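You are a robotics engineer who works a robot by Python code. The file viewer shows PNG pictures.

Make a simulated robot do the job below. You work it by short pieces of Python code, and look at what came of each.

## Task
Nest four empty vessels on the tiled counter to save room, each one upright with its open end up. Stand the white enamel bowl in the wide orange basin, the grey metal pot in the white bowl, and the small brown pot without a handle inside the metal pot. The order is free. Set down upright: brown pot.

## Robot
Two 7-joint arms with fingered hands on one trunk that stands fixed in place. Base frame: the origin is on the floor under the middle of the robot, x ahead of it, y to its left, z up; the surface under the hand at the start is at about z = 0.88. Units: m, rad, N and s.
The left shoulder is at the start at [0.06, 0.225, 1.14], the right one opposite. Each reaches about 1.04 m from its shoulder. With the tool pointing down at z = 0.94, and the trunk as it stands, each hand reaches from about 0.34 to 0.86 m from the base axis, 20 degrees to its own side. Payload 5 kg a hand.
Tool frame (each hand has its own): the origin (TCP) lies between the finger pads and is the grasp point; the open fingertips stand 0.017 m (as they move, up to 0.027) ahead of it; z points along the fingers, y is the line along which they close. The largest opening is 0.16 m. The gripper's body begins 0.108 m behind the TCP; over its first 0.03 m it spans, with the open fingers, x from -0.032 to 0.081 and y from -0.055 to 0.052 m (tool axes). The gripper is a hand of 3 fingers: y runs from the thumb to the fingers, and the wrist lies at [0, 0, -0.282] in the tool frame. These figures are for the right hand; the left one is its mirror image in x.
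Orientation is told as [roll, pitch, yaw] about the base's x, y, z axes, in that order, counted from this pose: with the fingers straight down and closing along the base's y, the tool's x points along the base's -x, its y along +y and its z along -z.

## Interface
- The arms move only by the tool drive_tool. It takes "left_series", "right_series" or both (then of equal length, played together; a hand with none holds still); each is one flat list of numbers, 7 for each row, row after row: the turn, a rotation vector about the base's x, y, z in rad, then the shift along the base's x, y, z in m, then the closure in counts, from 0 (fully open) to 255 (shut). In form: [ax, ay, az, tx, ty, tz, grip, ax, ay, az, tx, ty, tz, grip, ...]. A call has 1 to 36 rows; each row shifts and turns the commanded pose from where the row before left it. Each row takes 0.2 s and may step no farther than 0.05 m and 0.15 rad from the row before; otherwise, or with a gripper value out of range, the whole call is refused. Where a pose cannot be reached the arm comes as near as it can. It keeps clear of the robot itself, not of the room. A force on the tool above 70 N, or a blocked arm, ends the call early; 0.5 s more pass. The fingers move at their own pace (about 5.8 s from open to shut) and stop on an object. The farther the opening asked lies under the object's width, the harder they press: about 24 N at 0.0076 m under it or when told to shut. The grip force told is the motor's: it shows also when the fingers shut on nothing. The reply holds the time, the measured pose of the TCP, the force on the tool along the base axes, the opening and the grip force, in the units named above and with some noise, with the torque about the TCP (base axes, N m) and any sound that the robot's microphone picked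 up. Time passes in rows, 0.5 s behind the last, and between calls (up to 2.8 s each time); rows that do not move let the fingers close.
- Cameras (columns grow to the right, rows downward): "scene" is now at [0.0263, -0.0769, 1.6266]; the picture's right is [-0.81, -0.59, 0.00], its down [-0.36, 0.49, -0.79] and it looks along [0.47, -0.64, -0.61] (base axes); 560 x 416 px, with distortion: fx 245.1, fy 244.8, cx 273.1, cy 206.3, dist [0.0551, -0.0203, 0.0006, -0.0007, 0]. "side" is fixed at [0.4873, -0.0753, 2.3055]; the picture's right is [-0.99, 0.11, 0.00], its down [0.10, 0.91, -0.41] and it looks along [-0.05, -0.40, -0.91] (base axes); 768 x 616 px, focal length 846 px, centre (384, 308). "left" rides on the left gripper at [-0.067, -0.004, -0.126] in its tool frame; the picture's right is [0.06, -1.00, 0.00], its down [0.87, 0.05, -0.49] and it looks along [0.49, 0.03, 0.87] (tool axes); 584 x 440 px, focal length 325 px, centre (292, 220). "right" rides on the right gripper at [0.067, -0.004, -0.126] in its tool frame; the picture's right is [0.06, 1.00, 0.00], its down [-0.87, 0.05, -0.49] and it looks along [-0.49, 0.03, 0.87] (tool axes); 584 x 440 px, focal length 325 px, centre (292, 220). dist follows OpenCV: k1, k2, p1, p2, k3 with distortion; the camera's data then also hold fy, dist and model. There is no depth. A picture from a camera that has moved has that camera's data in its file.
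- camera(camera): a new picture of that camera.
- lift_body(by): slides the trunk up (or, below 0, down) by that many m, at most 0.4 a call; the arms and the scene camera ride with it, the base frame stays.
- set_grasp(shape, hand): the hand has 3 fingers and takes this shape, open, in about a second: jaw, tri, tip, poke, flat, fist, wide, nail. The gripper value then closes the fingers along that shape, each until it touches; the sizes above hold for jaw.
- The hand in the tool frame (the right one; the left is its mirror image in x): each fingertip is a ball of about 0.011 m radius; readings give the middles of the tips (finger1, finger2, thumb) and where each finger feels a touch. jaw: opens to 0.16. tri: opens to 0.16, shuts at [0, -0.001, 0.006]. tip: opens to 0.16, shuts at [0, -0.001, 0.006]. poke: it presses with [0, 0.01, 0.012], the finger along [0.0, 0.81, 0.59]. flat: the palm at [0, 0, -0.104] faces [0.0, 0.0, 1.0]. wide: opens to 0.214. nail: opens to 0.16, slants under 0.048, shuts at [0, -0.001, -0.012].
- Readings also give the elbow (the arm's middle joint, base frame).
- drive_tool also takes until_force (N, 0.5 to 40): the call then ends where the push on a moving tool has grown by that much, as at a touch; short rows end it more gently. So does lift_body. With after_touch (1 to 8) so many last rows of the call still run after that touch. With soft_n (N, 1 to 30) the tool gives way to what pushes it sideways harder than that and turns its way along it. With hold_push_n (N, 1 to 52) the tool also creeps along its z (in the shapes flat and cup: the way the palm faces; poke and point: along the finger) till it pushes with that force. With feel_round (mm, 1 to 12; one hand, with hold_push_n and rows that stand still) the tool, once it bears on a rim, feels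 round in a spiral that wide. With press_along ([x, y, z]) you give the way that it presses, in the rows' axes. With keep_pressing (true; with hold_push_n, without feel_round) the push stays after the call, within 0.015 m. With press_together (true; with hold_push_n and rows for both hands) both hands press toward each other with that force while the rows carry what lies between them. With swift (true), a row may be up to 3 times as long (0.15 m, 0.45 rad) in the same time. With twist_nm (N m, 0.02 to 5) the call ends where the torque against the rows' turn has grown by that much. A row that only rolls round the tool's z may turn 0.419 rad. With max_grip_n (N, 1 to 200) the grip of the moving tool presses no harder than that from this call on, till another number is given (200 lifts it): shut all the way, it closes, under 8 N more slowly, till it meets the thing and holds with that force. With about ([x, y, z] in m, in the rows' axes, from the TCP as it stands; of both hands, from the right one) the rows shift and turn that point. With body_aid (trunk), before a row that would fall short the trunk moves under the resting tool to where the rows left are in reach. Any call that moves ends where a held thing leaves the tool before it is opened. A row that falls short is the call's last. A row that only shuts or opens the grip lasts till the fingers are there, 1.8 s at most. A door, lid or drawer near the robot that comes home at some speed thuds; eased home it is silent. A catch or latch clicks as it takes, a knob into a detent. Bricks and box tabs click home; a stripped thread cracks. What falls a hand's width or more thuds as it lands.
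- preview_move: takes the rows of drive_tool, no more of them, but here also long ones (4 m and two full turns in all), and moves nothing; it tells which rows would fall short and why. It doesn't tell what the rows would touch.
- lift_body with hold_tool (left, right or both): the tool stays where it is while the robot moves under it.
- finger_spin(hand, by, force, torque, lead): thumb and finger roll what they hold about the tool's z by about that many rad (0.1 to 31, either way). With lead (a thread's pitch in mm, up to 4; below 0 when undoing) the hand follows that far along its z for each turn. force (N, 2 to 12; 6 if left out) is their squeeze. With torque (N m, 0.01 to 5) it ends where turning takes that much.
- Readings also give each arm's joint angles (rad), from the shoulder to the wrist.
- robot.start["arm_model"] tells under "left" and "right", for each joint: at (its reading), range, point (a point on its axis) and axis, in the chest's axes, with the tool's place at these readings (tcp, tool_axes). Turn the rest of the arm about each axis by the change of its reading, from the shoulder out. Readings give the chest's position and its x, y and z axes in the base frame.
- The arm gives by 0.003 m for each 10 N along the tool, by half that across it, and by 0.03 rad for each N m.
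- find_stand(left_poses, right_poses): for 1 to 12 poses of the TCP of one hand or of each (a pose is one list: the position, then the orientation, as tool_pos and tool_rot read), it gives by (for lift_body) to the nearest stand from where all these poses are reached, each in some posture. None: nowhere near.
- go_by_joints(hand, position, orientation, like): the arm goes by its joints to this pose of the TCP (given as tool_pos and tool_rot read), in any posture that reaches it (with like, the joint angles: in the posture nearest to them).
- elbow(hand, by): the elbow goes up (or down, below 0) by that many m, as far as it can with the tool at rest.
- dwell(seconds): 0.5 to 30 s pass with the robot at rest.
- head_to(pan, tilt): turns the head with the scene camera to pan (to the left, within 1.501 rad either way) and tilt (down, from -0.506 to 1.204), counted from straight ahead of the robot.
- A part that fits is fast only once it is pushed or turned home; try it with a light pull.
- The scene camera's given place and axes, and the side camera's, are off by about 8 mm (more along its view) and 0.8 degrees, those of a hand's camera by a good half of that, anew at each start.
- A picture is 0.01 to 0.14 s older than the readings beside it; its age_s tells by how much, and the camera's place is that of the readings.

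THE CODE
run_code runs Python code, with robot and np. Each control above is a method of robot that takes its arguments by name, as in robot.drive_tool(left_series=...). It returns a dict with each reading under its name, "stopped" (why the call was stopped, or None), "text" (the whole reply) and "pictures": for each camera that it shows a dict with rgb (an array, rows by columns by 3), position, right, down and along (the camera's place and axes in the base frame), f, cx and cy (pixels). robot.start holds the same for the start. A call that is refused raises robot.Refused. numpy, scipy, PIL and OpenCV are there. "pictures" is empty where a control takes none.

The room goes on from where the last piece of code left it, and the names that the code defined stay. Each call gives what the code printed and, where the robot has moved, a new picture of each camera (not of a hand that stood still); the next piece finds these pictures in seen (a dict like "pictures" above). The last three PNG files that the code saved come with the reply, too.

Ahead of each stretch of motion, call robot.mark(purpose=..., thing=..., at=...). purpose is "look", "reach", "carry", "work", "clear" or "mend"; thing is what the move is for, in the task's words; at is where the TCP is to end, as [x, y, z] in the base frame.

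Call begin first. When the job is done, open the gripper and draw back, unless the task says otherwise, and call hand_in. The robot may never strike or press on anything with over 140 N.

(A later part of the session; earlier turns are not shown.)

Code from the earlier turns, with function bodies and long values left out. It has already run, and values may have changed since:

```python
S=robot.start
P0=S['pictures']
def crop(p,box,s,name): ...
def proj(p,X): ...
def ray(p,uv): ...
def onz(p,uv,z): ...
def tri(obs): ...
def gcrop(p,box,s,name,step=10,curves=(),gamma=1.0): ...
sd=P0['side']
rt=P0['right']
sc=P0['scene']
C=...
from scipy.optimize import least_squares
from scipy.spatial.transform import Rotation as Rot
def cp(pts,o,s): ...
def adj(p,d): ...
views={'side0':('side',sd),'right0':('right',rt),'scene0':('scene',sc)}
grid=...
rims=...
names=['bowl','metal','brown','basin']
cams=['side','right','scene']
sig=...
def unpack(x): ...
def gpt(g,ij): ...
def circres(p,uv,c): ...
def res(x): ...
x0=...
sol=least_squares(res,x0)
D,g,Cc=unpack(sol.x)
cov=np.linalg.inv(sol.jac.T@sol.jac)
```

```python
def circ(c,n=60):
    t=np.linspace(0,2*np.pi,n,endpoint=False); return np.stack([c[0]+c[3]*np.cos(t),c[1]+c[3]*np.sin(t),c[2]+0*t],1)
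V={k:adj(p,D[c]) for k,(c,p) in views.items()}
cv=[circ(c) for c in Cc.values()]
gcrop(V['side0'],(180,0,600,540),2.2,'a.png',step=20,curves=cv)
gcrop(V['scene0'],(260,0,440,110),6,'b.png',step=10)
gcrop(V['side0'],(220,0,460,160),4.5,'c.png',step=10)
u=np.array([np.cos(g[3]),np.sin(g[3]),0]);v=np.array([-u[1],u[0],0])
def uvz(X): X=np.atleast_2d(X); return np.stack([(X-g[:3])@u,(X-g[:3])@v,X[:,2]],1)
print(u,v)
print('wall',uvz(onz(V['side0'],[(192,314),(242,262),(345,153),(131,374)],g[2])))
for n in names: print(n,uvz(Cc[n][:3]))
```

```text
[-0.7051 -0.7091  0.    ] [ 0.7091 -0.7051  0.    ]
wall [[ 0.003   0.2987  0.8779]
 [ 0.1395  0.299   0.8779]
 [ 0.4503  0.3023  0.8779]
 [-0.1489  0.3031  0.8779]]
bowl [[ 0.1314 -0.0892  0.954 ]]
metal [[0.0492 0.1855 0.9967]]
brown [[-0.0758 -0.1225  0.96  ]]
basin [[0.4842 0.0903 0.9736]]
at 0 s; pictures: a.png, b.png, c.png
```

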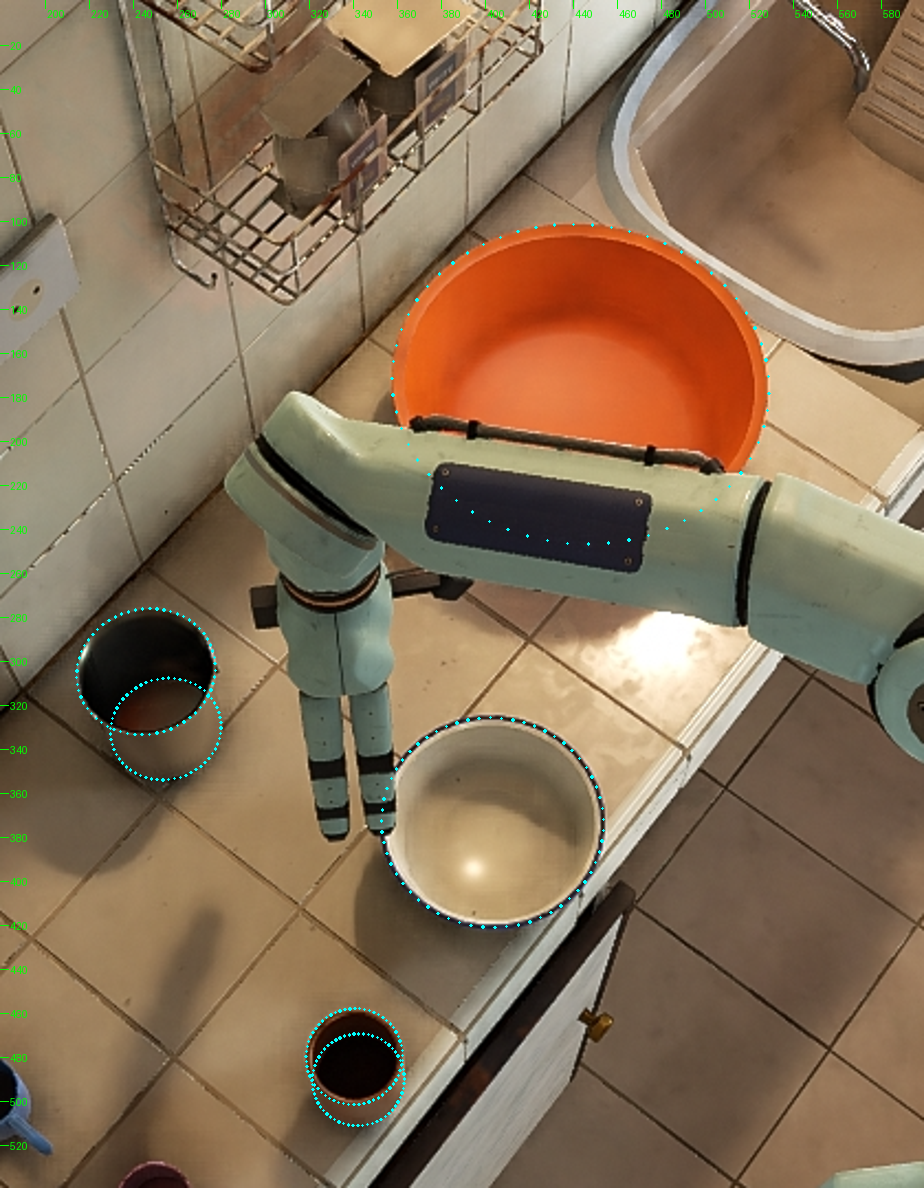

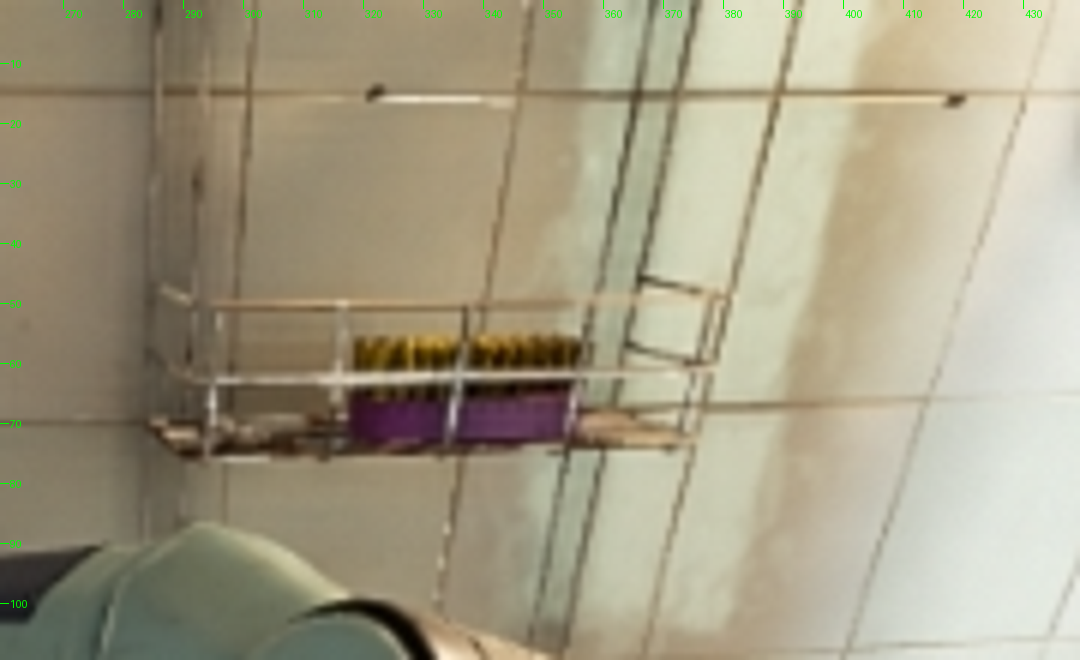

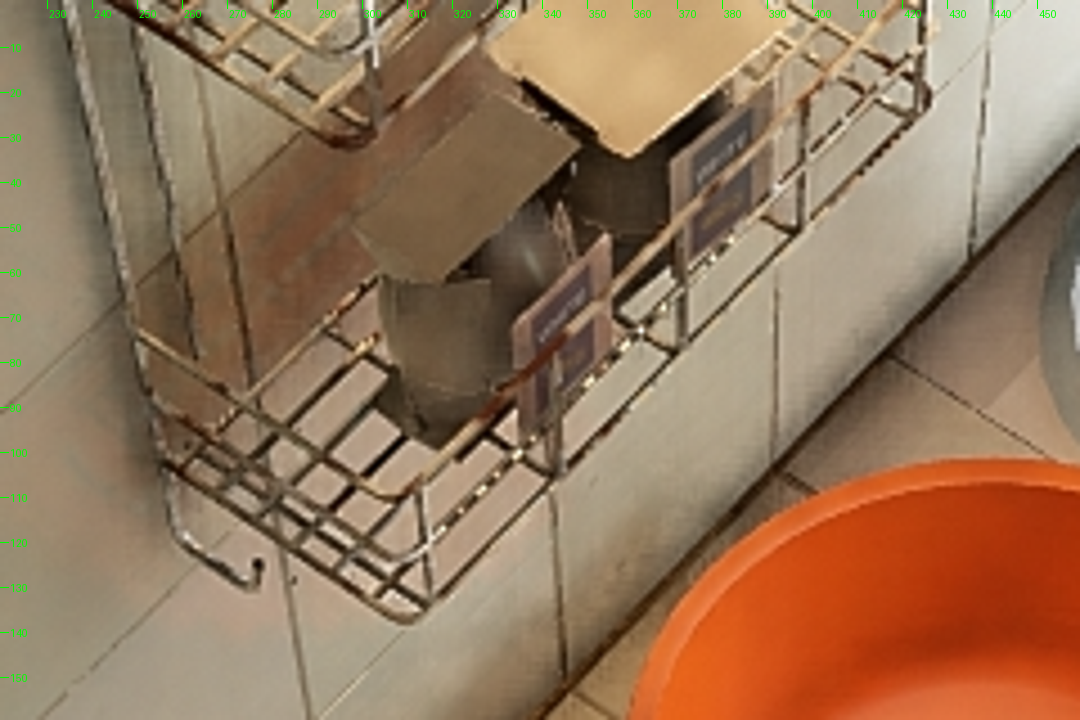

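```python
for a,b in [((314,134),(294,75.5)),((424,24),(373,74))]:
    X,e=tri([(V['side0'],a),(V['scene0'],b)]); print('rack',X,uvz(X),e)
for a,b in [((387.8,354),(267.3,15)),((395,414.4),(379,23.7))]:
    X,e=tri([(V['side0'],a),(V['right0'],b)]); print('speck r,h',np.linalg.norm(X[:2]-Cc['bowl'][:2]),X[2]-g[2],e)
def hull(p,uv,c,zs):
    for z in zs:
        r=np.linalg.norm(onz(p,uv,z)[:,:2]-c[:2],axis=1); print(round(z-g[2],3),r)
sil=cp([(620,722),(640,760),(690,803),(740,822),(790,828),(850,815),(900,790),(940,750),(957,712)],(180,190),9)
hull(V['scene0'],sil,Cc['bowl'],g[2]+np.arange(0,.08,.01))
print('metal outline')
hull(V['right0'],cp([(882,340),(868,470),(845,570),(825,640)],(115,165),7),Cc['metal'],g[2]+np.arange(0,.12,.01))
print('metal inner line')
hull(V['right0'],cp([(215,690),(300,780),(400,828),(550,857),(680,825),(770,750)],(115,165),7),Cc['metal'],g[2]+np.arange(0.08,.12,.005))
print('metal inner floor')
hull(V['right0'],cp([(470,430),(540,490),(640,530),(720,527)],(115,165),7),Cc['metal'],g[2]+np.arange(0.0,.02,.005))
hull(V['side0'],cp([(288,610),(330,510),(420,450),(520,438),(600,450),(655,490)],(200,260),9),Cc['metal'],g[2]+np.arange(0.0,.02,.005))
print('brown inner')
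hull(V['right0'],cp([(690,268),(800,300),(865,400),(850,530),(360,580),(400,430),(520,322)],(415,85),8),Cc['brown'],[Cc['brown'][2]])
```

```text
rack [ 0.4585 -0.7085  1.4798] [[0.1903 0.0728 1.4798]] [array([ 25.1, -27.2]), array([-14.9,   6.6])]
rack [ 0.2965 -0.8589  1.4778] [[0.4111 0.064  1.4778]] [array([ 30.6, -23.3]), array([-17.8,   7.5])]
speck r,h 0.06015068126040807 0.019586692600884748 [array([ 0.1, -0. ]), array([-0. ,  0.1])]
speck r,h 0.05785247489155709 0.018509136212550015 [array([-0., -0.]), array([-0., -0.])]
0.0 [0.0696 0.0647 0.0595 0.0573 0.0572 0.0571 0.0602 0.0657 0.0706]
0.01 [0.0697 0.0672 0.0649 0.0641 0.0643 0.0636 0.065  0.0678 0.0703]
0.02 [0.0706 0.0704 0.0707 0.0709 0.0715 0.0702 0.0702 0.0706 0.0709]
0.03 [0.0724 0.0742 0.0767 0.0779 0.0787 0.0769 0.0757 0.0741 0.0724]
0.04 [0.075  0.0786 0.0829 0.0848 0.0858 0.0838 0.0816 0.0782 0.0747]
0.05 [0.0783 0.0835 0.0893 0.0918 0.093  0.0907 0.0877 0.0829 0.0777]
0.06 [0.0823 0.0888 0.0958 0.0989 0.1002 0.0976 0.094  0.088  0.0814]
0.07 [0.0868 0.0944 0.1025 0.1059 0.1073 0.1046 0.1005 0.0934 0.0857]
metal outline
0.0 [0.045  0.0512 0.0656 0.0794]
0.01 [0.0468 0.0492 0.0611 0.0736]
0.02 [0.0492 0.048  0.0571 0.0681]
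0.03 [0.0521 0.0476 0.0537 0.0631]
0.04 [0.0554 0.048  0.051  0.0585]
0.05 [0.059  0.0493 0.0492 0.0546]
0.06 [0.063  0.0513 0.0484 0.0515]
0.07 [0.0671 0.054  0.0485 0.0494]
0.08 [0.0715 0.0573 0.0497 0.0483]
0.09 [0.076  0.0611 0.0518 0.0483]
0.1 [0.0807 0.0653 0.0547 0.0495]
0.11 [0.0854 0.0698 0.0583 0.0518]
metal inner line
0.08 [0.0672 0.0694 0.0681 0.0659 0.06   0.0529]
0.085 [0.0631 0.0647 0.0633 0.0614 0.0564 0.0507]
0.09 [0.0592 0.0601 0.0584 0.0569 0.0529 0.0489]
0.095 [0.0554 0.0555 0.0536 0.0525 0.0496 0.0473]
0.1 [0.0516 0.0509 0.0488 0.0481 0.0465 0.046 ]
0.105 [0.0481 0.0464 0.044  0.0438 0.0437 0.0451]
0.11 [0.0447 0.0419 0.0391 0.0395 0.0412 0.0446]
0.115 [0.0417 0.0375 0.0343 0.0355 0.039  0.0444]
metal inner floor
0.0 [0.0459 0.0463 0.0475 0.0467]
0.005 [0.0428 0.0427 0.0441 0.0438]
0.01 [0.0397 0.0392 0.0407 0.041 ]
0.015 [0.0368 0.0357 0.0373 0.0383]
0.0 [0.044  0.047  0.0472 0.046  0.0468 0.0453]
0.005 [0.0428 0.045  0.0448 0.0438 0.0451 0.0442]
0.01 [0.0416 0.0429 0.0424 0.0416 0.0434 0.0431]
0.015 [0.0406 0.0409 0.0401 0.0395 0.0417 0.0421]
brown inner
0.082 [0.0307 0.0308 0.0307 0.0305 0.0298 0.0309 0.0301]
at 0 s; pictures: none, as the robot has not moved
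```

```python
def onv(p,uv,vv):
    d=ray(p,uv); t=(vv-(p['position']-g[:3])@v)/(d@v); return p['position']+d*t[:,None]
print('rack back',uvz(onv(V['scene0'],[(285,70),(360,68)],.295)))
print('rack front',uvz(onv(V['scene0'],[(294,75.5),(373,74)],.19)))
print('socket',uvz(onv(V['side0'],[(175,168),(205,98),(160,135),(216,130)],.285)))
R0=np.diag([-1.,1,-1])
def RR(rpy): return Rot.from_euler('xyz',rpy)
cmd={'p':np.array(S['right_tool_pos']),'R':RR(S['right_tool_rot']),'g':0}
def cnt(o): return float(np.clip(round(255*(1-o/.16)),0,255))
from scipy.interpolate import CubicSpline, PchipInterpolator
from scipy.spatial.transform import Slerp
def plan(wps,n,Rend=None,grip=None,rot_span=(0,1),start=None,bez=True,grip_from=0):
    """smooth path: Bezier with control points wps, eased in time"""
    c=start or cmd
    pts=np.array([c['p']]+[np.asarray(w,float) for w in wps]); m=len(pts)-1
    from math import comb
    s=np.linspace(0,1,400)
    B=sum(comb(m,i)*(s**i*(1-s)**(m-i))[:,None]*pts[i] for i in range(m+1))
    L=np.r_[0,np.cumsum(np.linalg.norm(np.diff(B,axis=0),axis=1))]+1e-9*s
    t=np.linspace(0,1,n+1); e=.75*(3*t**2-2*t**3)+.25*t
    P=np.stack([np.interp(e*L[-1],L,B[:,k]) for k in range(3)],1)
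    Rend=c['R'] if Rend is None else Rend
    rv=(Rend*c['R'].inv()).as_rotvec()
    tt=np.clip((t-rot_span[0])/(rot_span[1]-rot_span[0]),0,1); er=3*tt**2-2*tt**3
    gr=c['g'] if grip is None else grip
    rows=[np.r_[rv*(er[i+1]-er[i]),P[i+1]-P[i],gr if i>=grip_from else c['g']] for i in range(n)]
    return np.array(rows),{'p':P[-1],'R':Rend,'g':gr},P
def show(r):
    for k in r:
        if k.startswith('right') or k in('stopped','t','chest position') or 'sound' in k or 'heard' in k: print(k,r[k])
    print([l for l in r['text'].split('\n') if not l.startswith(('left','right','chest','trunk','head','t:'))])
def go(rows,end,**kw):
    global cmd,last
    r=robot.drive_tool(right_series=[float(x) for x in np.ravel(rows)],**kw); last=r
    if r['stopped']: cmd={'p':np.array(r['right_tool_pos']),'R':RR(r['right_tool_rot']),'g':end['g']}
    else: cmd=dict(end)
    show(r); print('cmd',cmd['p'],cmd['R'].as_euler('xyz')); return r
def prev(rows): print(robot.preview_move(right_series=[float(x) for x in np.ravel(rows)])['text'])
al=np.radians(17); Rb=RR([-al,0,0]); zb=Rb.apply([0,0,-1])
Gb=np.r_[Cc['bowl'][0],Cc['bowl'][1]+.078,Cc['bowl'][2]-.018]
pre=Gb-zb*.07
rows,end,P=plan([pre-zb*.07,pre],18,Rb,cnt(.055))
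print(Gb,pre); prev(rows)
B=np.r_[Cc['basin'][0],Cc['basin'][1]+.07,Gb[2]]
prev([np.r_[-al,0,0,Gb-cmd['p'],167],np.r_[0,0,0,0,0,.14,255],np.r_[0,0,0,B-Gb,255],np.r_[0,0,0,0,0,-.14,255]])
for rp in ([0,0,-.785],[-.1,.1,-.785],[-.2,0,0]):
  print(robot.find_stand(right_poses=[[.264,-.929,.98]+rp,[.264,-.929,1.11]+rp])['text'])
print(robot.find_stand(right_poses=[[.638,-.688,.96,0,0,-.785],[.638,-.688,1.10,0,0,-.785]])['text'])
```

```text
rack back [[0.2515 0.295  1.4748]
 [0.5311 0.295  1.4759]]
rack front [[0.26   0.19   1.4752]
 [0.5296 0.19   1.4735]]
socket [[0.0718 0.285  1.2891]
 [0.1534 0.285  1.3634]
 [0.0688 0.285  1.3709]
 [0.1562 0.285  1.2875]]
[ 0.3851 -0.4745  0.936 ] [ 0.3851 -0.4541  1.0029]
every row is in reach
right fingertips at the last pose, as now bent (base frame): [[0.369, -0.37, 0.97], [0.399, -0.37, 0.97], [0.384, -0.543, 1.025]]
every row is in reach
right fingertips at the last pose, as now bent (base frame): [[0.248, -0.775, 0.903], [0.278, -0.775, 0.903], [0.263, -0.949, 0.958]]
by: None
by: None
by: None
by: None
at 0 s; pictures: scene, side
```

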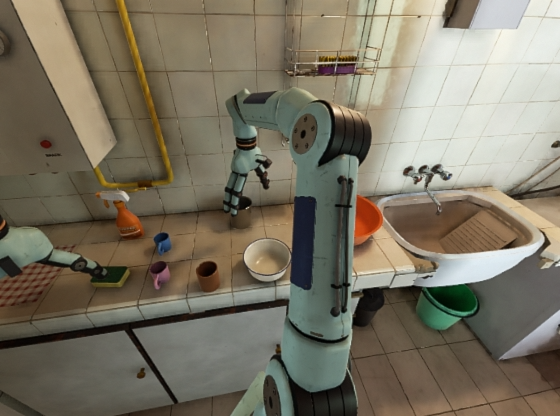

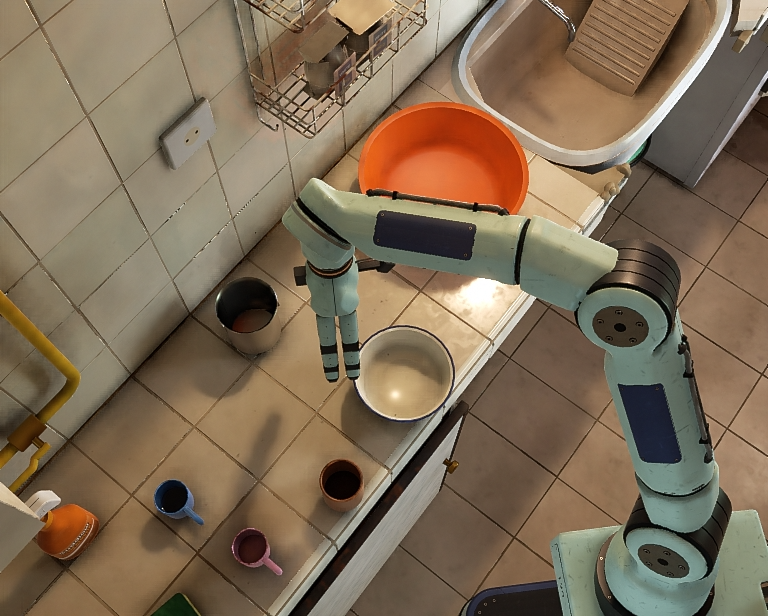

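```python
def pv(p,rpy):
    rv=(RR(rpy)*cmd['R'].inv()).as_rotvec()
    t=robot.preview_move(right_series=[float(x) for x in np.r_[rv,np.array(p)-cmd['p'],0]])['text']
    return t.split('\nright fingertips')[0]
for p,rp in [([.264,-.929,.98],[0,0,-.785]),([.264,-.929,1.1],[0,0,-.785]),([.264,-.929,1.1],[-.2,0,0]),([.26,-.9,1.09],[0,0,-.785]),([.638,-.688,.96],[0,0,-.785]),([.638,-.688,1.09],[0,0,-.785])]:
    print(p,rp,pv(p,rp),robot.find_stand(right_poses=[p+rp])['text'])
am=S['arm_model']['right']; pt=np.array(am['point'])
print(np.linalg.norm(pt[3]-pt[1]),np.linalg.norm(pt[5]-pt[3]),np.linalg.norm(pt[5]-pt[1]))
def fk(q,hand='right'):
    am=S['arm_model'][hand]
    Rm=np.eye(3);t=np.zeros(3);out=[]
    for i in range(7):
        a=np.array(am['axis'][i]);p=np.array(am['point'][i]); out.append(Rm@p+t)
        Ri=Rot.from_rotvec(a/np.linalg.norm(a)*(q[i]-am['at'][i])).as_matrix()
        t=t+Rm@(p-Ri@p);Rm=Rm@Ri
    return Rm@np.array(am['tcp'])+t,Rm@np.array(am['tool_axes']).T,np.array(out)
for q4 in (.035,.2,.4,.6,1,2,2.5):
    q=np.array(am['at']);q[3]=q4;o=fk(q)[2];print(q4,np.linalg.norm(o[5]-o[1]))
```

```text
[0.264, -0.929, 0.98] [0, 0, -0.785] every row is in reach by: None
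[0.264, -0.929, 1.1] [0, 0, -0.785] right hand would fall short: row 1 (row 1: the arm is stretched; short by 0.019 m and 0.035 rad; the last pose is in reach with the trunk moved by 0.05 m; with body_aid the robot looks for a place from which the rows are in reach) by: None
[0.264, -0.929, 1.1] [-0.2, 0, 0] every row is in reach by: 0.0
[0.26, -0.9, 1.09] [0, 0, -0.785] every row is in reach by: None
[0.638, -0.688, 0.96] [0, 0, -0.785] every row is in reach by: None
[0.638, -0.688, 1.09] [0, 0, -0.785] right hand would fall short: row 1 (row 1: the arm is stretched; short by 0.02 m and 0.087 rad; no clear posture reaches the last pose from here; it does with the tool turned by [-0.192, -0.192, 0.0] rad about the base axes; with body_aid the robot looks for a place from which the rows are in reach) by: None
0.4035147828766624 0.35548480980205055 0.6277200092397884
0.035 0.7562205465363142
0.2 0.7589955424908779
0.4 0.7554659174721347
0.6 0.7444188031639394
1 0.7002943764220421
2 0.4752286809468478
2.5 0.31536032551891
at 0 s; pictures: scene, side
```

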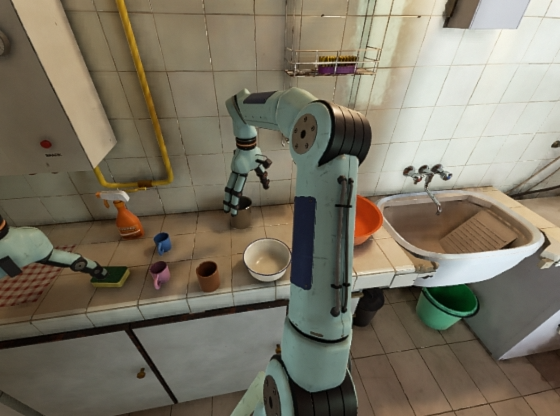

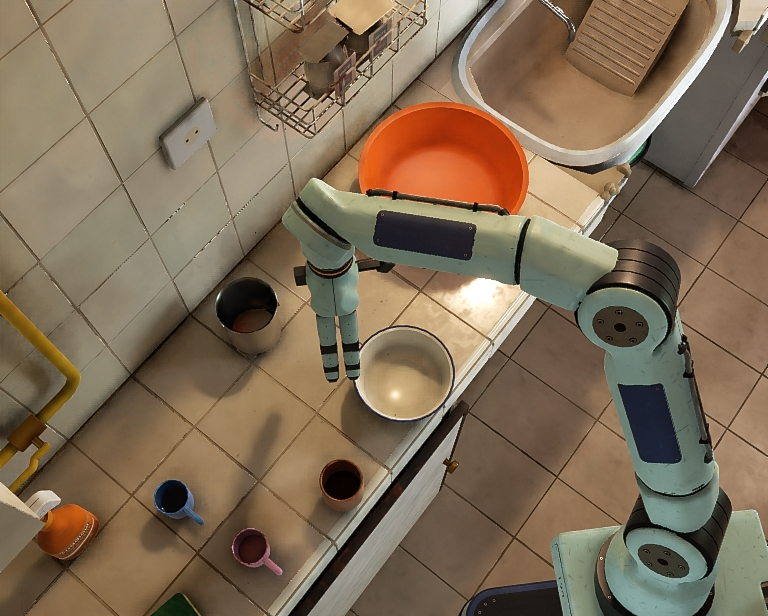

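```python
robot.mark(purpose='reach',thing='white enamel bowl',at=[float(x) for x in Gb])
rows,end,P=plan([pre-zb*.07,pre],16,Rb,cnt(.055))
r=go(rows,end)
```

```text
stopped None
t 3.7
right_tool_pos [0.3833, -0.4547, 1.0025]
right_tool_rot [-0.29, -0.002, -0.001]
right_ft_force [-0.7, -0.2, 0.0]
right_wrist_torque [0.03, 0.02, -0.01]
right_opening 0.0555
right_grasp_force 0.0
right_shape jaw
right_fingertips [[0.0143, 0.0384, 0.0054], [-0.0147, 0.038, 0.006], [-0.0001, -0.0387, 0.0051]]
right_joint angles [0.504, 0.056, 0.23, 2.307, -1.178, 0.963, -1.435]
right_elbow [0.1178, -0.3833, 1.5081]
right joints allow a turn about the tool's z of [4.363, -1.571]
chest position [-0.0005, 0.0008, 1.1401]
[]
cmd [ 0.3851 -0.4541  1.0029] [-0.2967  0.      0.    ]
at 4 s; pictures: scene, right, side
```

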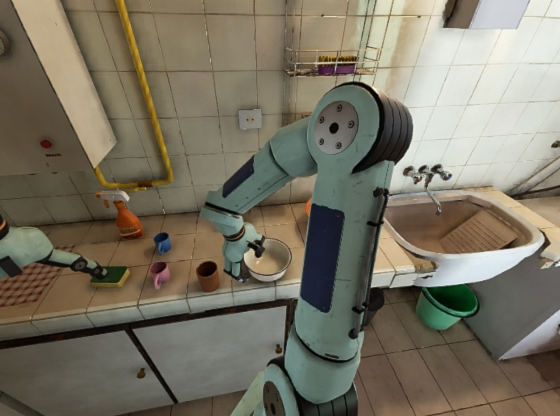

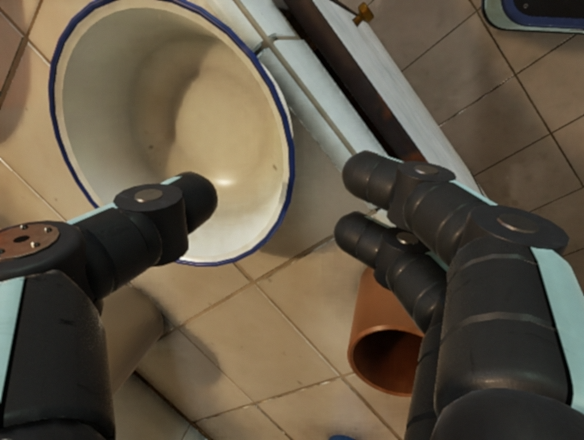

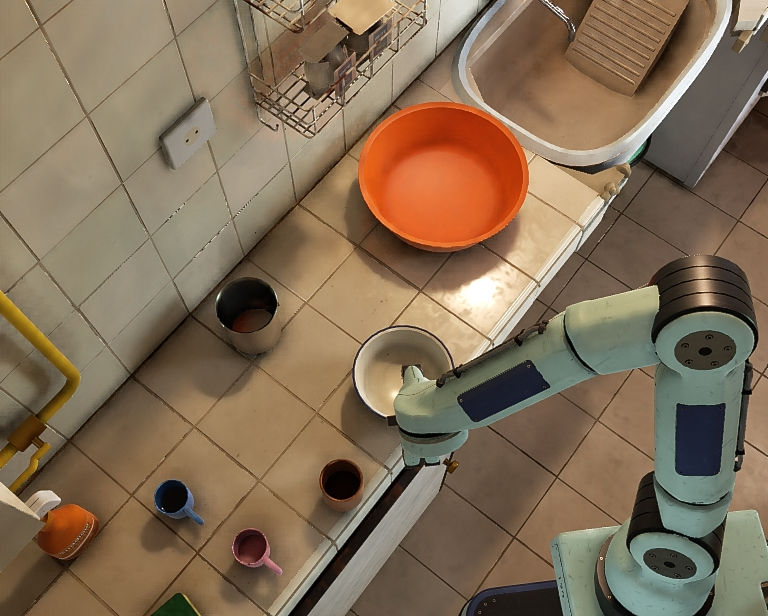

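```python
P1=dict(seen); r1=last
gcrop(adj(P1['right'],D['right']),(0,0,584,440),2.2,'a.png',step=20,curves=cv+[np.array([gpt(g,(i,j)) for i in range(-1,3) for j in (0,1)]),Gb[None]])
gcrop(adj(P1['side'],D['side']),(345,90,545,270),5.5,'b.png',step=20,curves=[circ(Cc['basin'],30)])
gcrop(P1['scene'],(190,200,300,300),9,'c.png',step=20)
def toolcam(p,r):
    Rt=RR(r['right_tool_rot']).as_matrix()@R0; q=dict(p)
    q['position']=Rt.T@(p['position']-np.array(r['right_tool_pos']))
    for k in('right','down','along'): q[k]=Rt.T@p[k]
    return q
def onx(p,uv,x):
    d=ray(p,uv); t=(x-p['position'][0])/d[:,0]; return p['position']+d*t[:,None]
tc=toolcam(adj(P1['right'],D['right']),r1)
print(proj(tc,r1['right_fingertips']),proj(toolcam(P1['right'],r1),r1['right_fingertips']))
print(onx(tc,[(427,170),(517,222)],.027),onx(tc,[(148,195),(25,240)],.013))
```

```text
[[377.4414 177.7568]
 [365.1064 233.5476]
 [202.3798 198.1734]] [[381.0086 180.2568]
 [367.9483 236.2599]
 [203.6356 200.3168]]
[[ 0.027   0.0486 -0.0176]
 [ 0.027   0.0589 -0.0543]] [[ 0.013  -0.0507 -0.0216]
 [ 0.013  -0.0714 -0.0535]]
at 4 s; pictures: a.png, b.png, c.png
```

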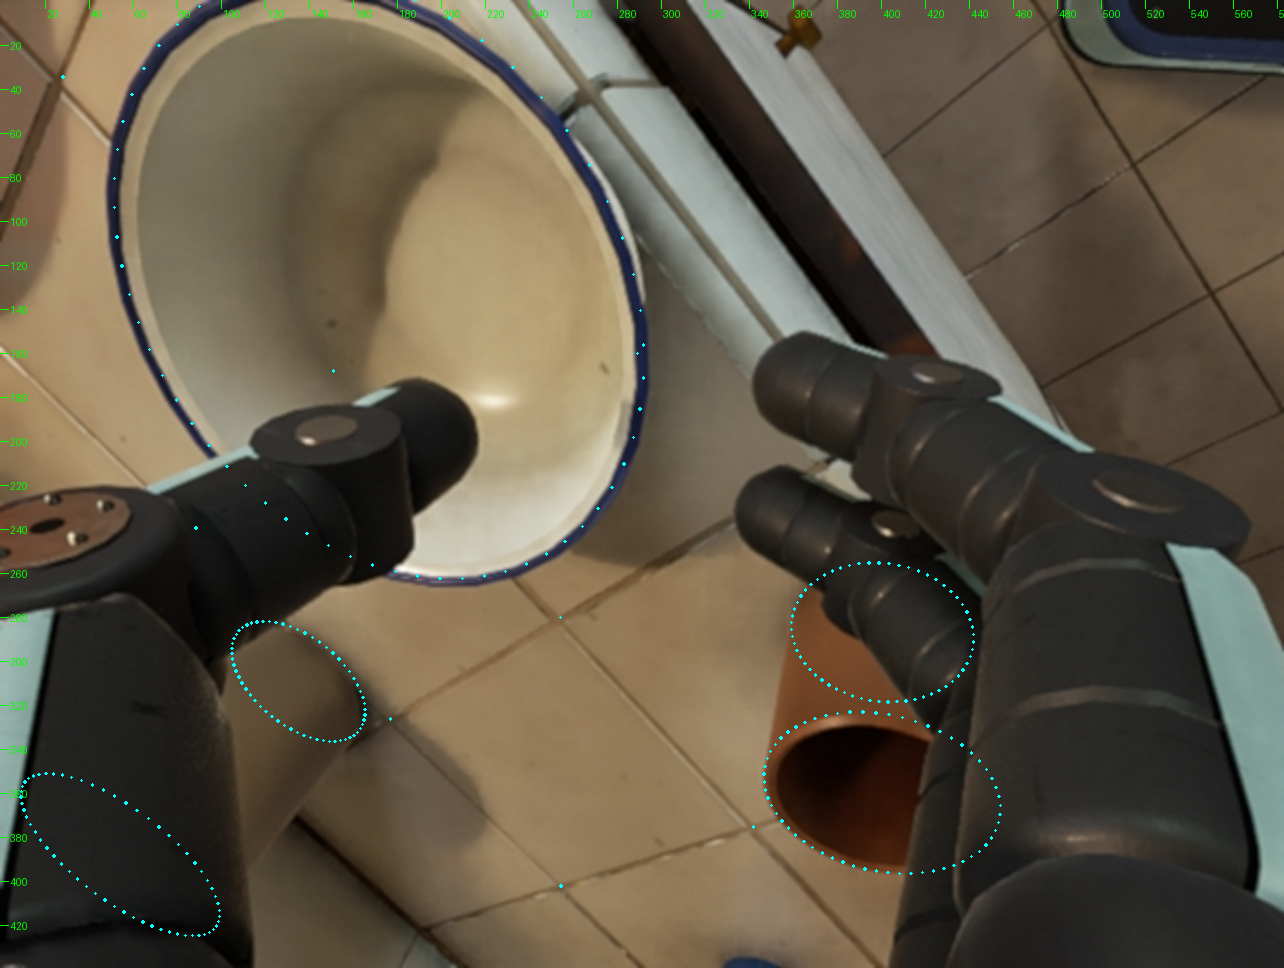

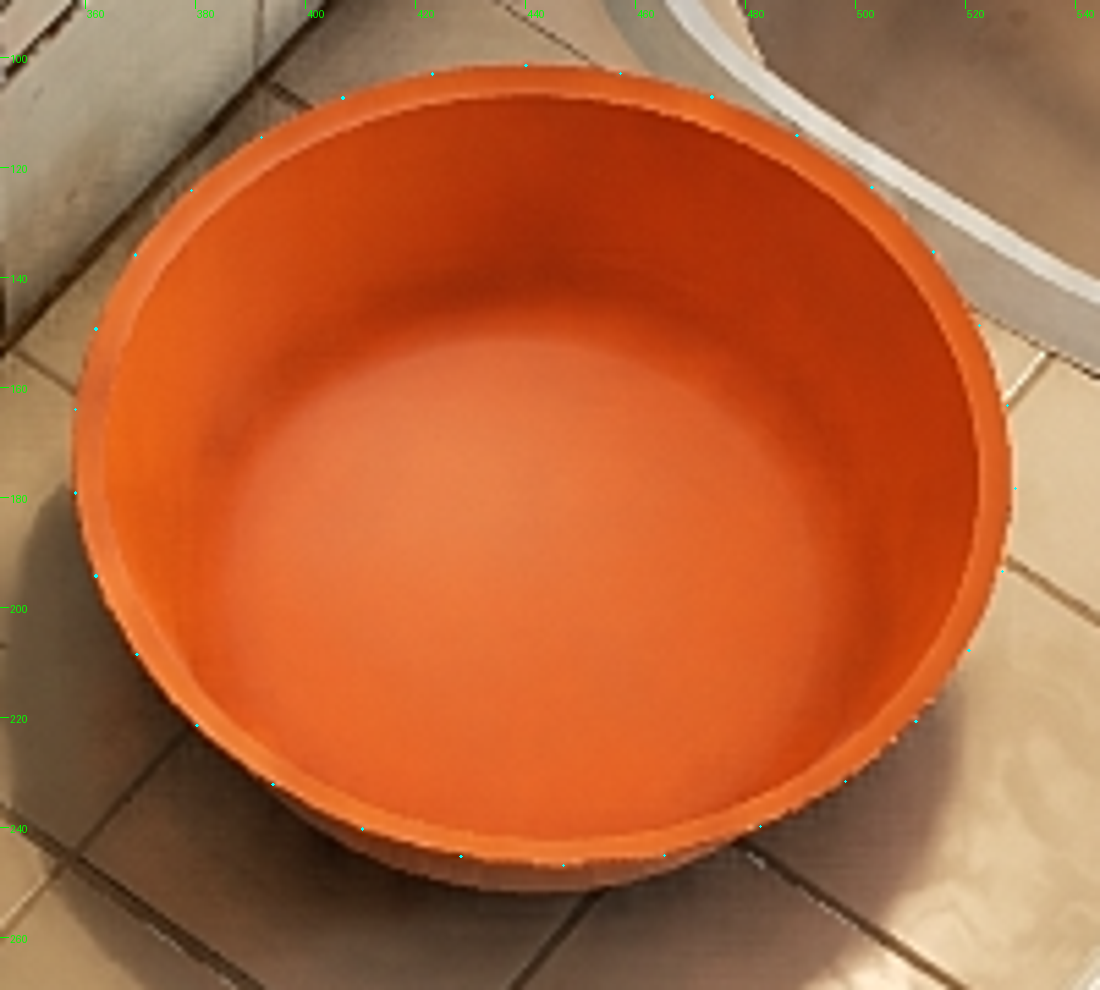

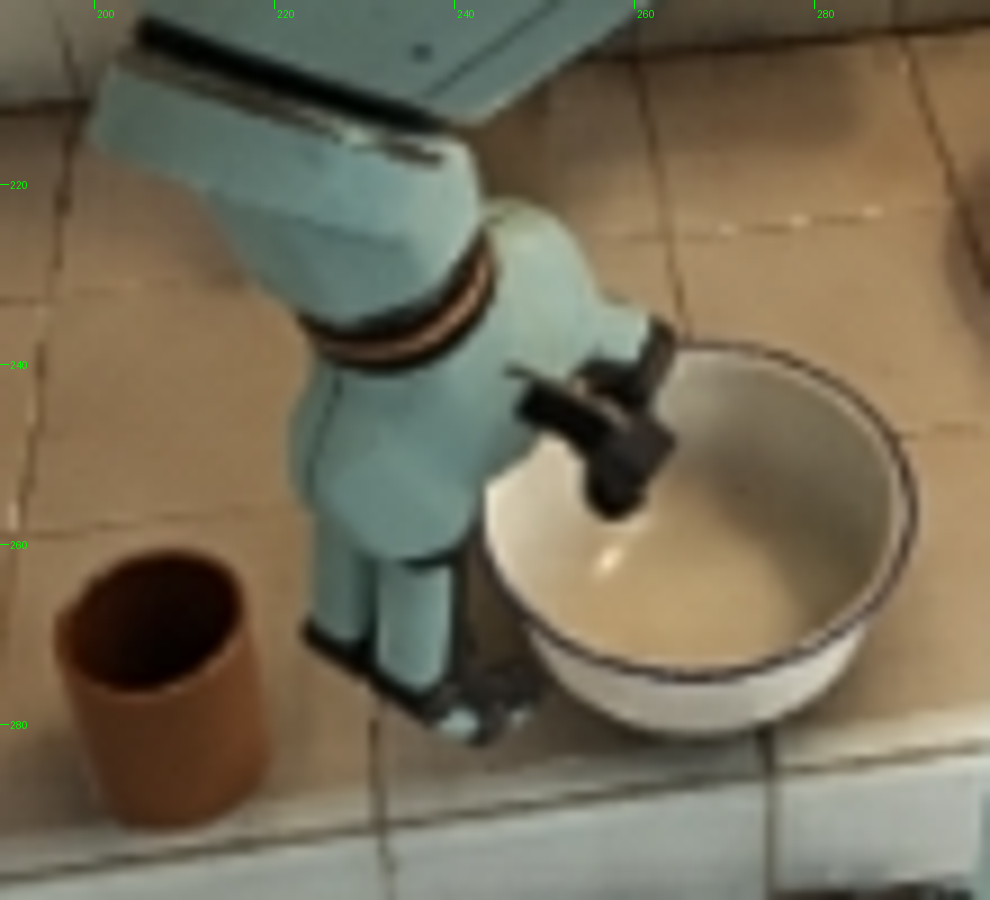

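```python
rows,end,P=plan([Gb+[.001,0,0]],7,None,cnt(.035))
rows=np.vstack([rows,np.r_[np.zeros(6),255],np.r_[np.zeros(6),255]]); end['g']=255
r=go(rows,end)
```

```text
stopped None
t 7.4
right_tool_pos [0.3852, -0.4741, 0.9361]
right_tool_rot [-0.288, -0.002, -0.001]
right_ft_force [0.4, 0.1, -0.7]
right_mean force [-0.12, 0.02, 0.05]
right_wrist_torque [0.04, 0.02, -0.02]
right_opening 0.0001
right_grasp_force 23.9
right_shape jaw
right_fingertips [[0.0152, 0.0071, 0.0048], [-0.0158, 0.0069, 0.0059], [0.0006, -0.0106, 0.0042]]
right_touch [[0.0131, 0.0, 0.0061], [-0.0138, -0.0001, 0.0061], [-0.0011, -0.0008, 0.0026]]
right_joint angles [0.541, 0.201, 0.159, 2.332, -1.349, 0.803, -1.225]
right_elbow [0.1626, -0.409, 1.4837]
right joints allow a turn about the tool's z of [4.189, -1.745]
chest position [-0.0004, 0.0007, 1.1401]
[]
cmd [ 0.3861 -0.4745  0.936 ] [-0.2967  0.      0.    ]
at 7 s; pictures: scene, right, side
```

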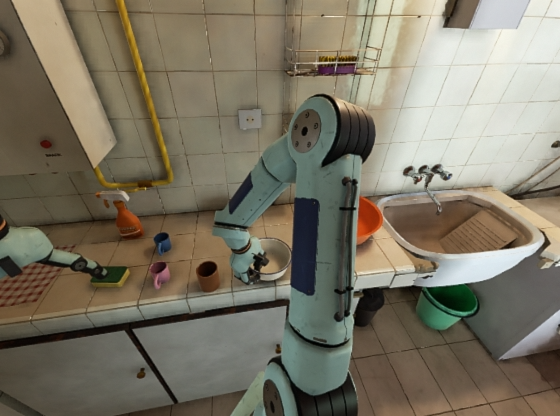

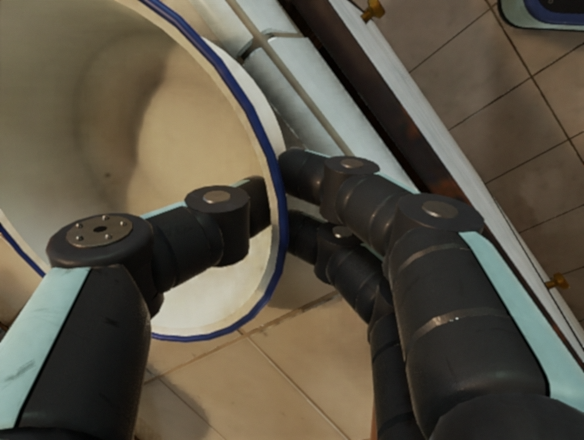

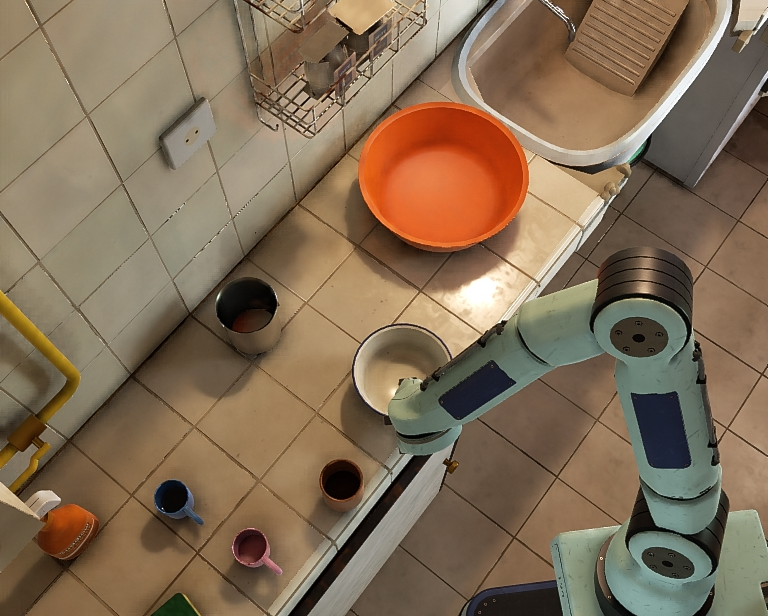

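```python
P2=dict(seen); r2=last
tc=toolcam(adj(P2['right'],D['right']),r2)
print(onx(tc,[(351,163),(437,210)],.026),onx(tc,[(216,197),(99,230)],.014))
Bc=Cc['basin'][:2]+np.array([-.003,.010])
Bp=np.r_[Bc[0],Bc[1]+.078,Gb[2]+.004]
robot.mark(purpose='carry',thing='white enamel bowl',at=[float(x) for x in Bp])
r=robot.lift_body(by=.055); last=r; show(r)
cmd['p']=cmd['p']+[0,0,r['chest position'][2]-r2['chest position'][2]]
```

```text
[[ 0.026   0.0228 -0.0086]
 [ 0.026   0.0417 -0.0454]] [[ 0.014  -0.027  -0.0199]
 [ 0.014  -0.0557 -0.0462]]
stopped None
t 8.7
right_tool_pos [0.3847, -0.4742, 0.9896]
right_tool_rot [-0.297, 0.003, -0.001]
right_ft_force [0.3, 0.0, -0.7]
right_wrist_torque [0.13, 0.02, -0.03]
right_opening 0.0001
right_grasp_force 23.8
right_shape jaw
right_fingertips [[0.0152, 0.0071, 0.0048], [-0.016, 0.0081, 0.006], [0.0006, -0.0106, 0.0042]]
right_touch [[0.0129, -0.0003, 0.0073], [-0.0145, -0.0002, 0.0065], [-0.0005, -0.0021, 0.0012]]
right_joint angles [0.572, 0.204, 0.195, 2.332, -1.368, 0.819, -1.213]
right_elbow [0.1658, -0.411, 1.5357]
chest position [0.0004, -0.0008, 1.1942]
[]
at 9 s; pictures: scene, right, left, side
```

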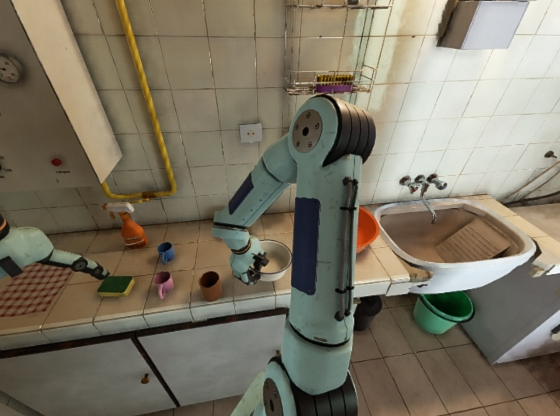

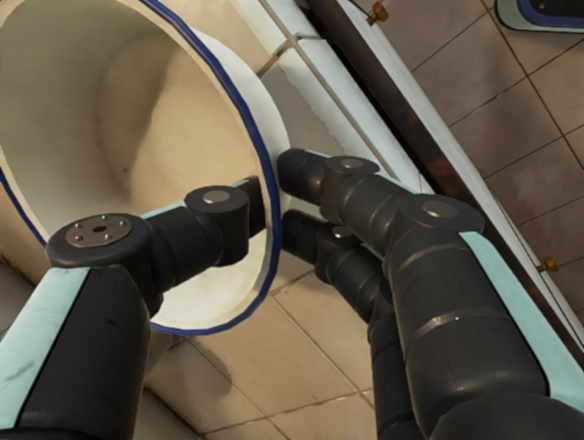

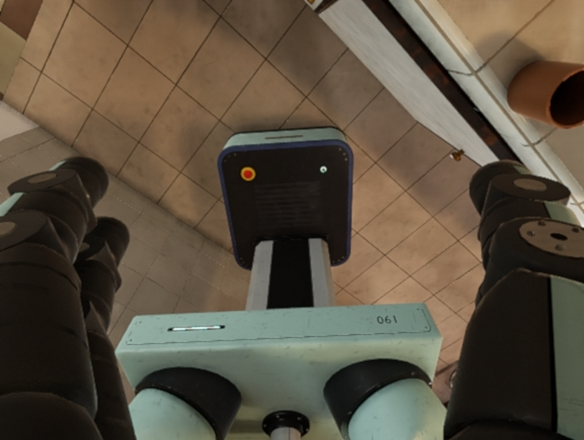

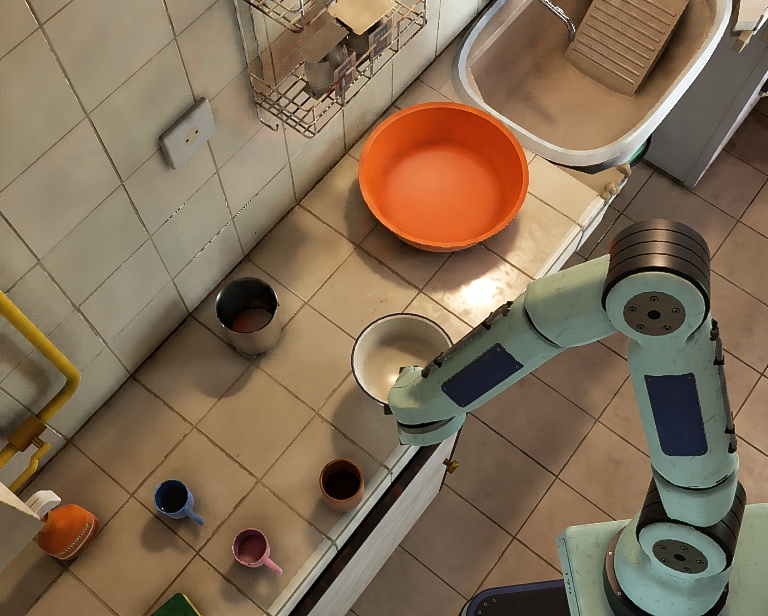

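```python
P3=dict(seen); r3=last
def bluepts(p,box,thr=12):
    a=p['rgb'].astype(int); m=(a[...,2]-a[...,0]>thr)&(a[...,2]-a[...,1]>thr*.8)
    mm=np.zeros_like(m); mm[box[1]:box[3],box[0]:box[2]]=1; y,x=np.nonzero(m&mm); return np.stack([x,y],1).astype(float)
def circ3(x,r,n=720):
    t=np.linspace(0,2*np.pi,n,endpoint=False)
    return Rot.from_rotvec([x[3],x[4],0]).apply(np.stack([r*np.cos(t),r*np.sin(t),0*t],1))+x[:3]
from scipy.spatial import cKDTree
def c3res(x,r,obs):
    out=[]
    for p,uv,w in obs:
        c=proj(p,circ3(x,r)); i=cKDTree(c).query(uv)[1]; t=c[(i+1)%len(c)]-c[i-1]; t/=np.linalg.norm(t,axis=1,keepdims=True); e=uv-c[i]
        out.append((e[:,0]*t[:,1]-e[:,1]*t[:,0])*w*np.sqrt(20/len(uv)))
    return np.concatenate(out)
def fit3(x0,r,obs):
    s=least_squares(c3res,x0,args=(r,obs),loss='soft_l1',x_scale=[.01,.01,.01,.1,.1]); return s.x,s.cost
pr=adj(P3['right'],D['right']); ps=adj(P3['side'],D['side'])
a=bluepts(pr,(0,0,300,345),18); b=bluepts(ps,(345,305,460,410),3); print(len(a),len(b))
for obs in([(pr,a,1)],[(pr,a,1),(ps,b,1)]):
    x,c=fit3([.385,-.552,1.005,0,0],.0852,obs); print(x,np.degrees(x[3:]),x[:3]-r3['right_tool_pos'],c)
ps1=adj(P1['side'],D['side'])
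hull(ps1,cp([(105,450),(980,470),(530,95),(550,836)],(345,90),5.5),Cc['basin'],[Cc['basin'][2]])
hull(ps1,cp([(230,570),(835,580),(520,340)],(345,90),5.5),Cc['basin'],[g[2]+.004])
```

```text
3027 322
[ 0.3853 -0.5584  1.0054  0.0918  0.0153] [5.2576 0.8744] [ 0.0006 -0.0842  0.0158] 36.80004113875195
[ 0.379  -0.5544  1.0137  0.1172  0.0852] [6.7138 4.8788] [-0.0057 -0.0802  0.0241] 326.76132480234367
0.096 [0.148  0.147  0.1461 0.1481]
0.004 [0.1052 0.1107 0.1069]
at 9 s; pictures: none, as the robot has not moved
```

```python
Bp=np.r_[Cc['basin'][0],Cc['basin'][1]+.066,Gb[2]+.004]
robot.mark(purpose='carry',thing='white enamel bowl',at=[float(x) for x in Bp])
p0=cmd['p']; pe=Bp+[0,0,.022]
rows,end,P=plan([p0+[0,-.02,.12],np.r_[pe[:2],1.13],np.r_[pe[:2],1.07],pe],24,RR([-np.radians(20),0,0]))
print(np.c_[np.linalg.norm(P[:,:2]+[0,-.083]-Cc['basin'][:2],axis=1),P[:,2]-.064-Cc['basin'][2]].T)
prev(rows)
d=np.linalg.norm(P[:,:2]+[0,-.083]-Cc['basin'][:2],axis=1)
assert (P[(d<.25)&(d>.03),2]-.064-Cc['basin'][2]).min()>.015
r=go(rows,end)
```

```text
[[ 0.3915  0.3898  0.3854  0.3771  0.3645  0.3478  0.3277  0.3047  0.2794  0.2522  0.2237  0.1942  0.1642  0.1341  0.1044  0.0757  0.0488  0.0249
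   0.0074  0.0089  0.0141  0.0162  0.0169  0.017   0.017 ]
 [-0.0476 -0.0403 -0.0299 -0.0178 -0.0054  0.0065  0.0174  0.0271  0.0355  0.0425  0.048   0.0519  0.0542  0.0546  0.0529  0.0487  0.0414  0.0301
   0.0142 -0.005  -0.0246 -0.0422 -0.0569 -0.0682 -0.0757]]
every row is in reach
right fingertips at the last pose, as now bent (base frame): [[0.248, -0.858, 0.955], [0.278, -0.857, 0.954], [0.263, -0.874, 0.962]]
stopped None
t 14.0
right_tool_pos [0.2629, -0.8637, 0.962]
right_tool_rot [-0.349, 0.001, -0.001]
right_ft_force [0.1, -0.1, -1.5]
right_wrist_torque [0.1, 0.0, 0.0]
right_opening 0.0001
right_grasp_force 24.1
right_shape jaw
right_fingertips [[0.0148, 0.0073, 0.0057], [-0.0147, 0.0069, 0.0059], [0.0006, -0.0106, 0.0042]]
right_touch [[0.0126, 0.0006, 0.0074], [-0.0137, 0.0, 0.0074], [-0.0017, -0.002, 0.0032]]
right_joint angles [1.098, 0.445, -0.12, 1.611, -0.569, 0.543, -2.574]
right_elbow [0.1512, -0.5185, 1.4551]
right joints allow a turn about the tool's z of [6.283, -0.698]
chest position [0.0003, -0.0008, 1.1943]
[]
cmd [ 0.2636 -0.8633  0.962 ] [-0.3491  0.      0.    ]
at 14 s; pictures: scene, right, side
```

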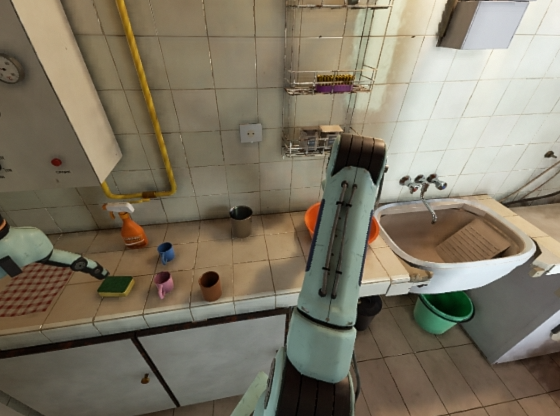

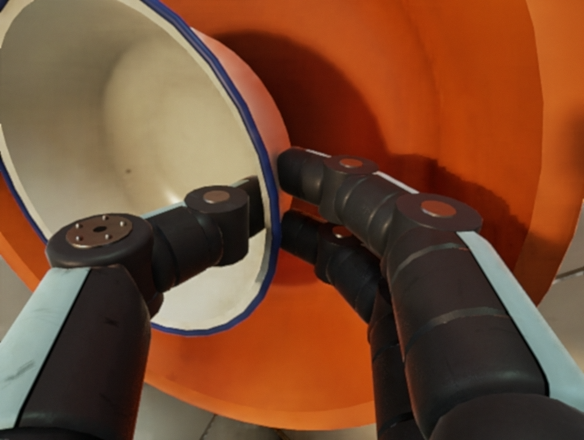

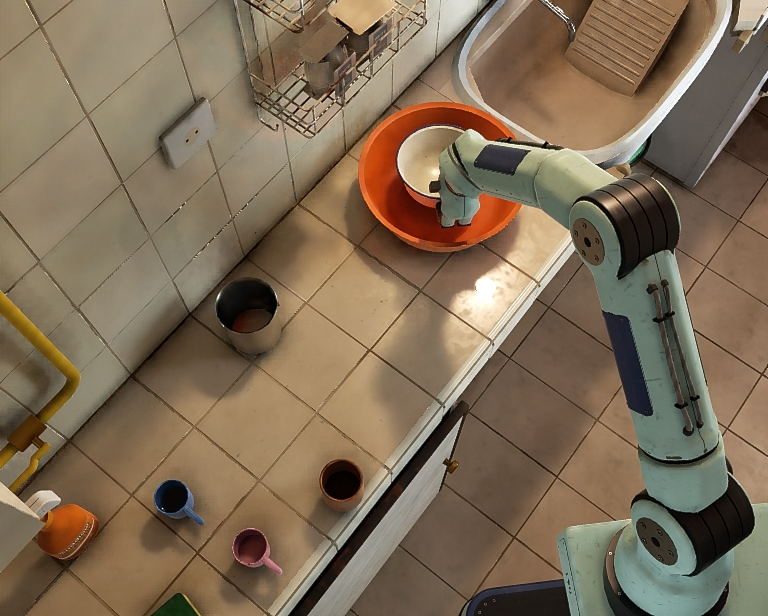

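```python
P4=dict(seen); r4=last
for a,b in [((314,134),(291,158))]:
    X,e=tri([(V['side0'],a),(adj(P4['scene'],D['scene']),b)]); print('low rack',X,uvz(X),e)
rows=np.array([np.r_[0,0,0,0,0,-dz,255] for dz in [.005,.005,.004,.003,.002,.002,.002,.002,.002]])
end=dict(cmd); end['p']=cmd['p']+rows[:,3:6].sum(0)
r=go(rows,end,until_force=3)
```

```text
low rack [ 0.4918 -0.8495  1.2379] [[0.2668 0.1958 1.2379]] [array([ 0.8, -1.2]), array([-0.5,  0.3])]
stopped stopped in row 9 (right hand): the force on the tool changed by as much as was asked; the commanded pose now lies on the row's line, as far along as the tool got
t 16.4
right_tool_pos [0.2629, -0.8632, 0.9384]
right_tool_rot [-0.349, 0.001, -0.001]
right_ft_force [0.1, -0.1, 0.5]
right_wrist_torque [0.05, 0.0, 0.0]
right_opening 0.0001
right_grasp_force 23.7
right_shape jaw
right_fingertips [[0.0148, 0.0073, 0.0057], [-0.0148, 0.0082, 0.0059], [0.0006, -0.0106, 0.0042]]
right_touch [[0.0129, -0.001, 0.007], [-0.0136, 0.0001, 0.0071], [-0.0007, -0.002, 0.0033]]
right_joint angles [1.093, 0.485, -0.134, 1.616, -0.572, 0.489, -2.532]
right_elbow [0.1547, -0.5292, 1.4423]
right joints allow a turn about the tool's z of [6.283, -0.698]
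chest position [0.0003, -0.0006, 1.1942]
["stopped in row 9 (right hand): the force on the tool changed by as much as was asked; the commanded pose now lies on the row's line, as far along as the tool got"]
cmd [ 0.2629 -0.8632  0.9384] [-0.349  0.001 -0.001]
at 16 s; pictures: scene, right, side
```

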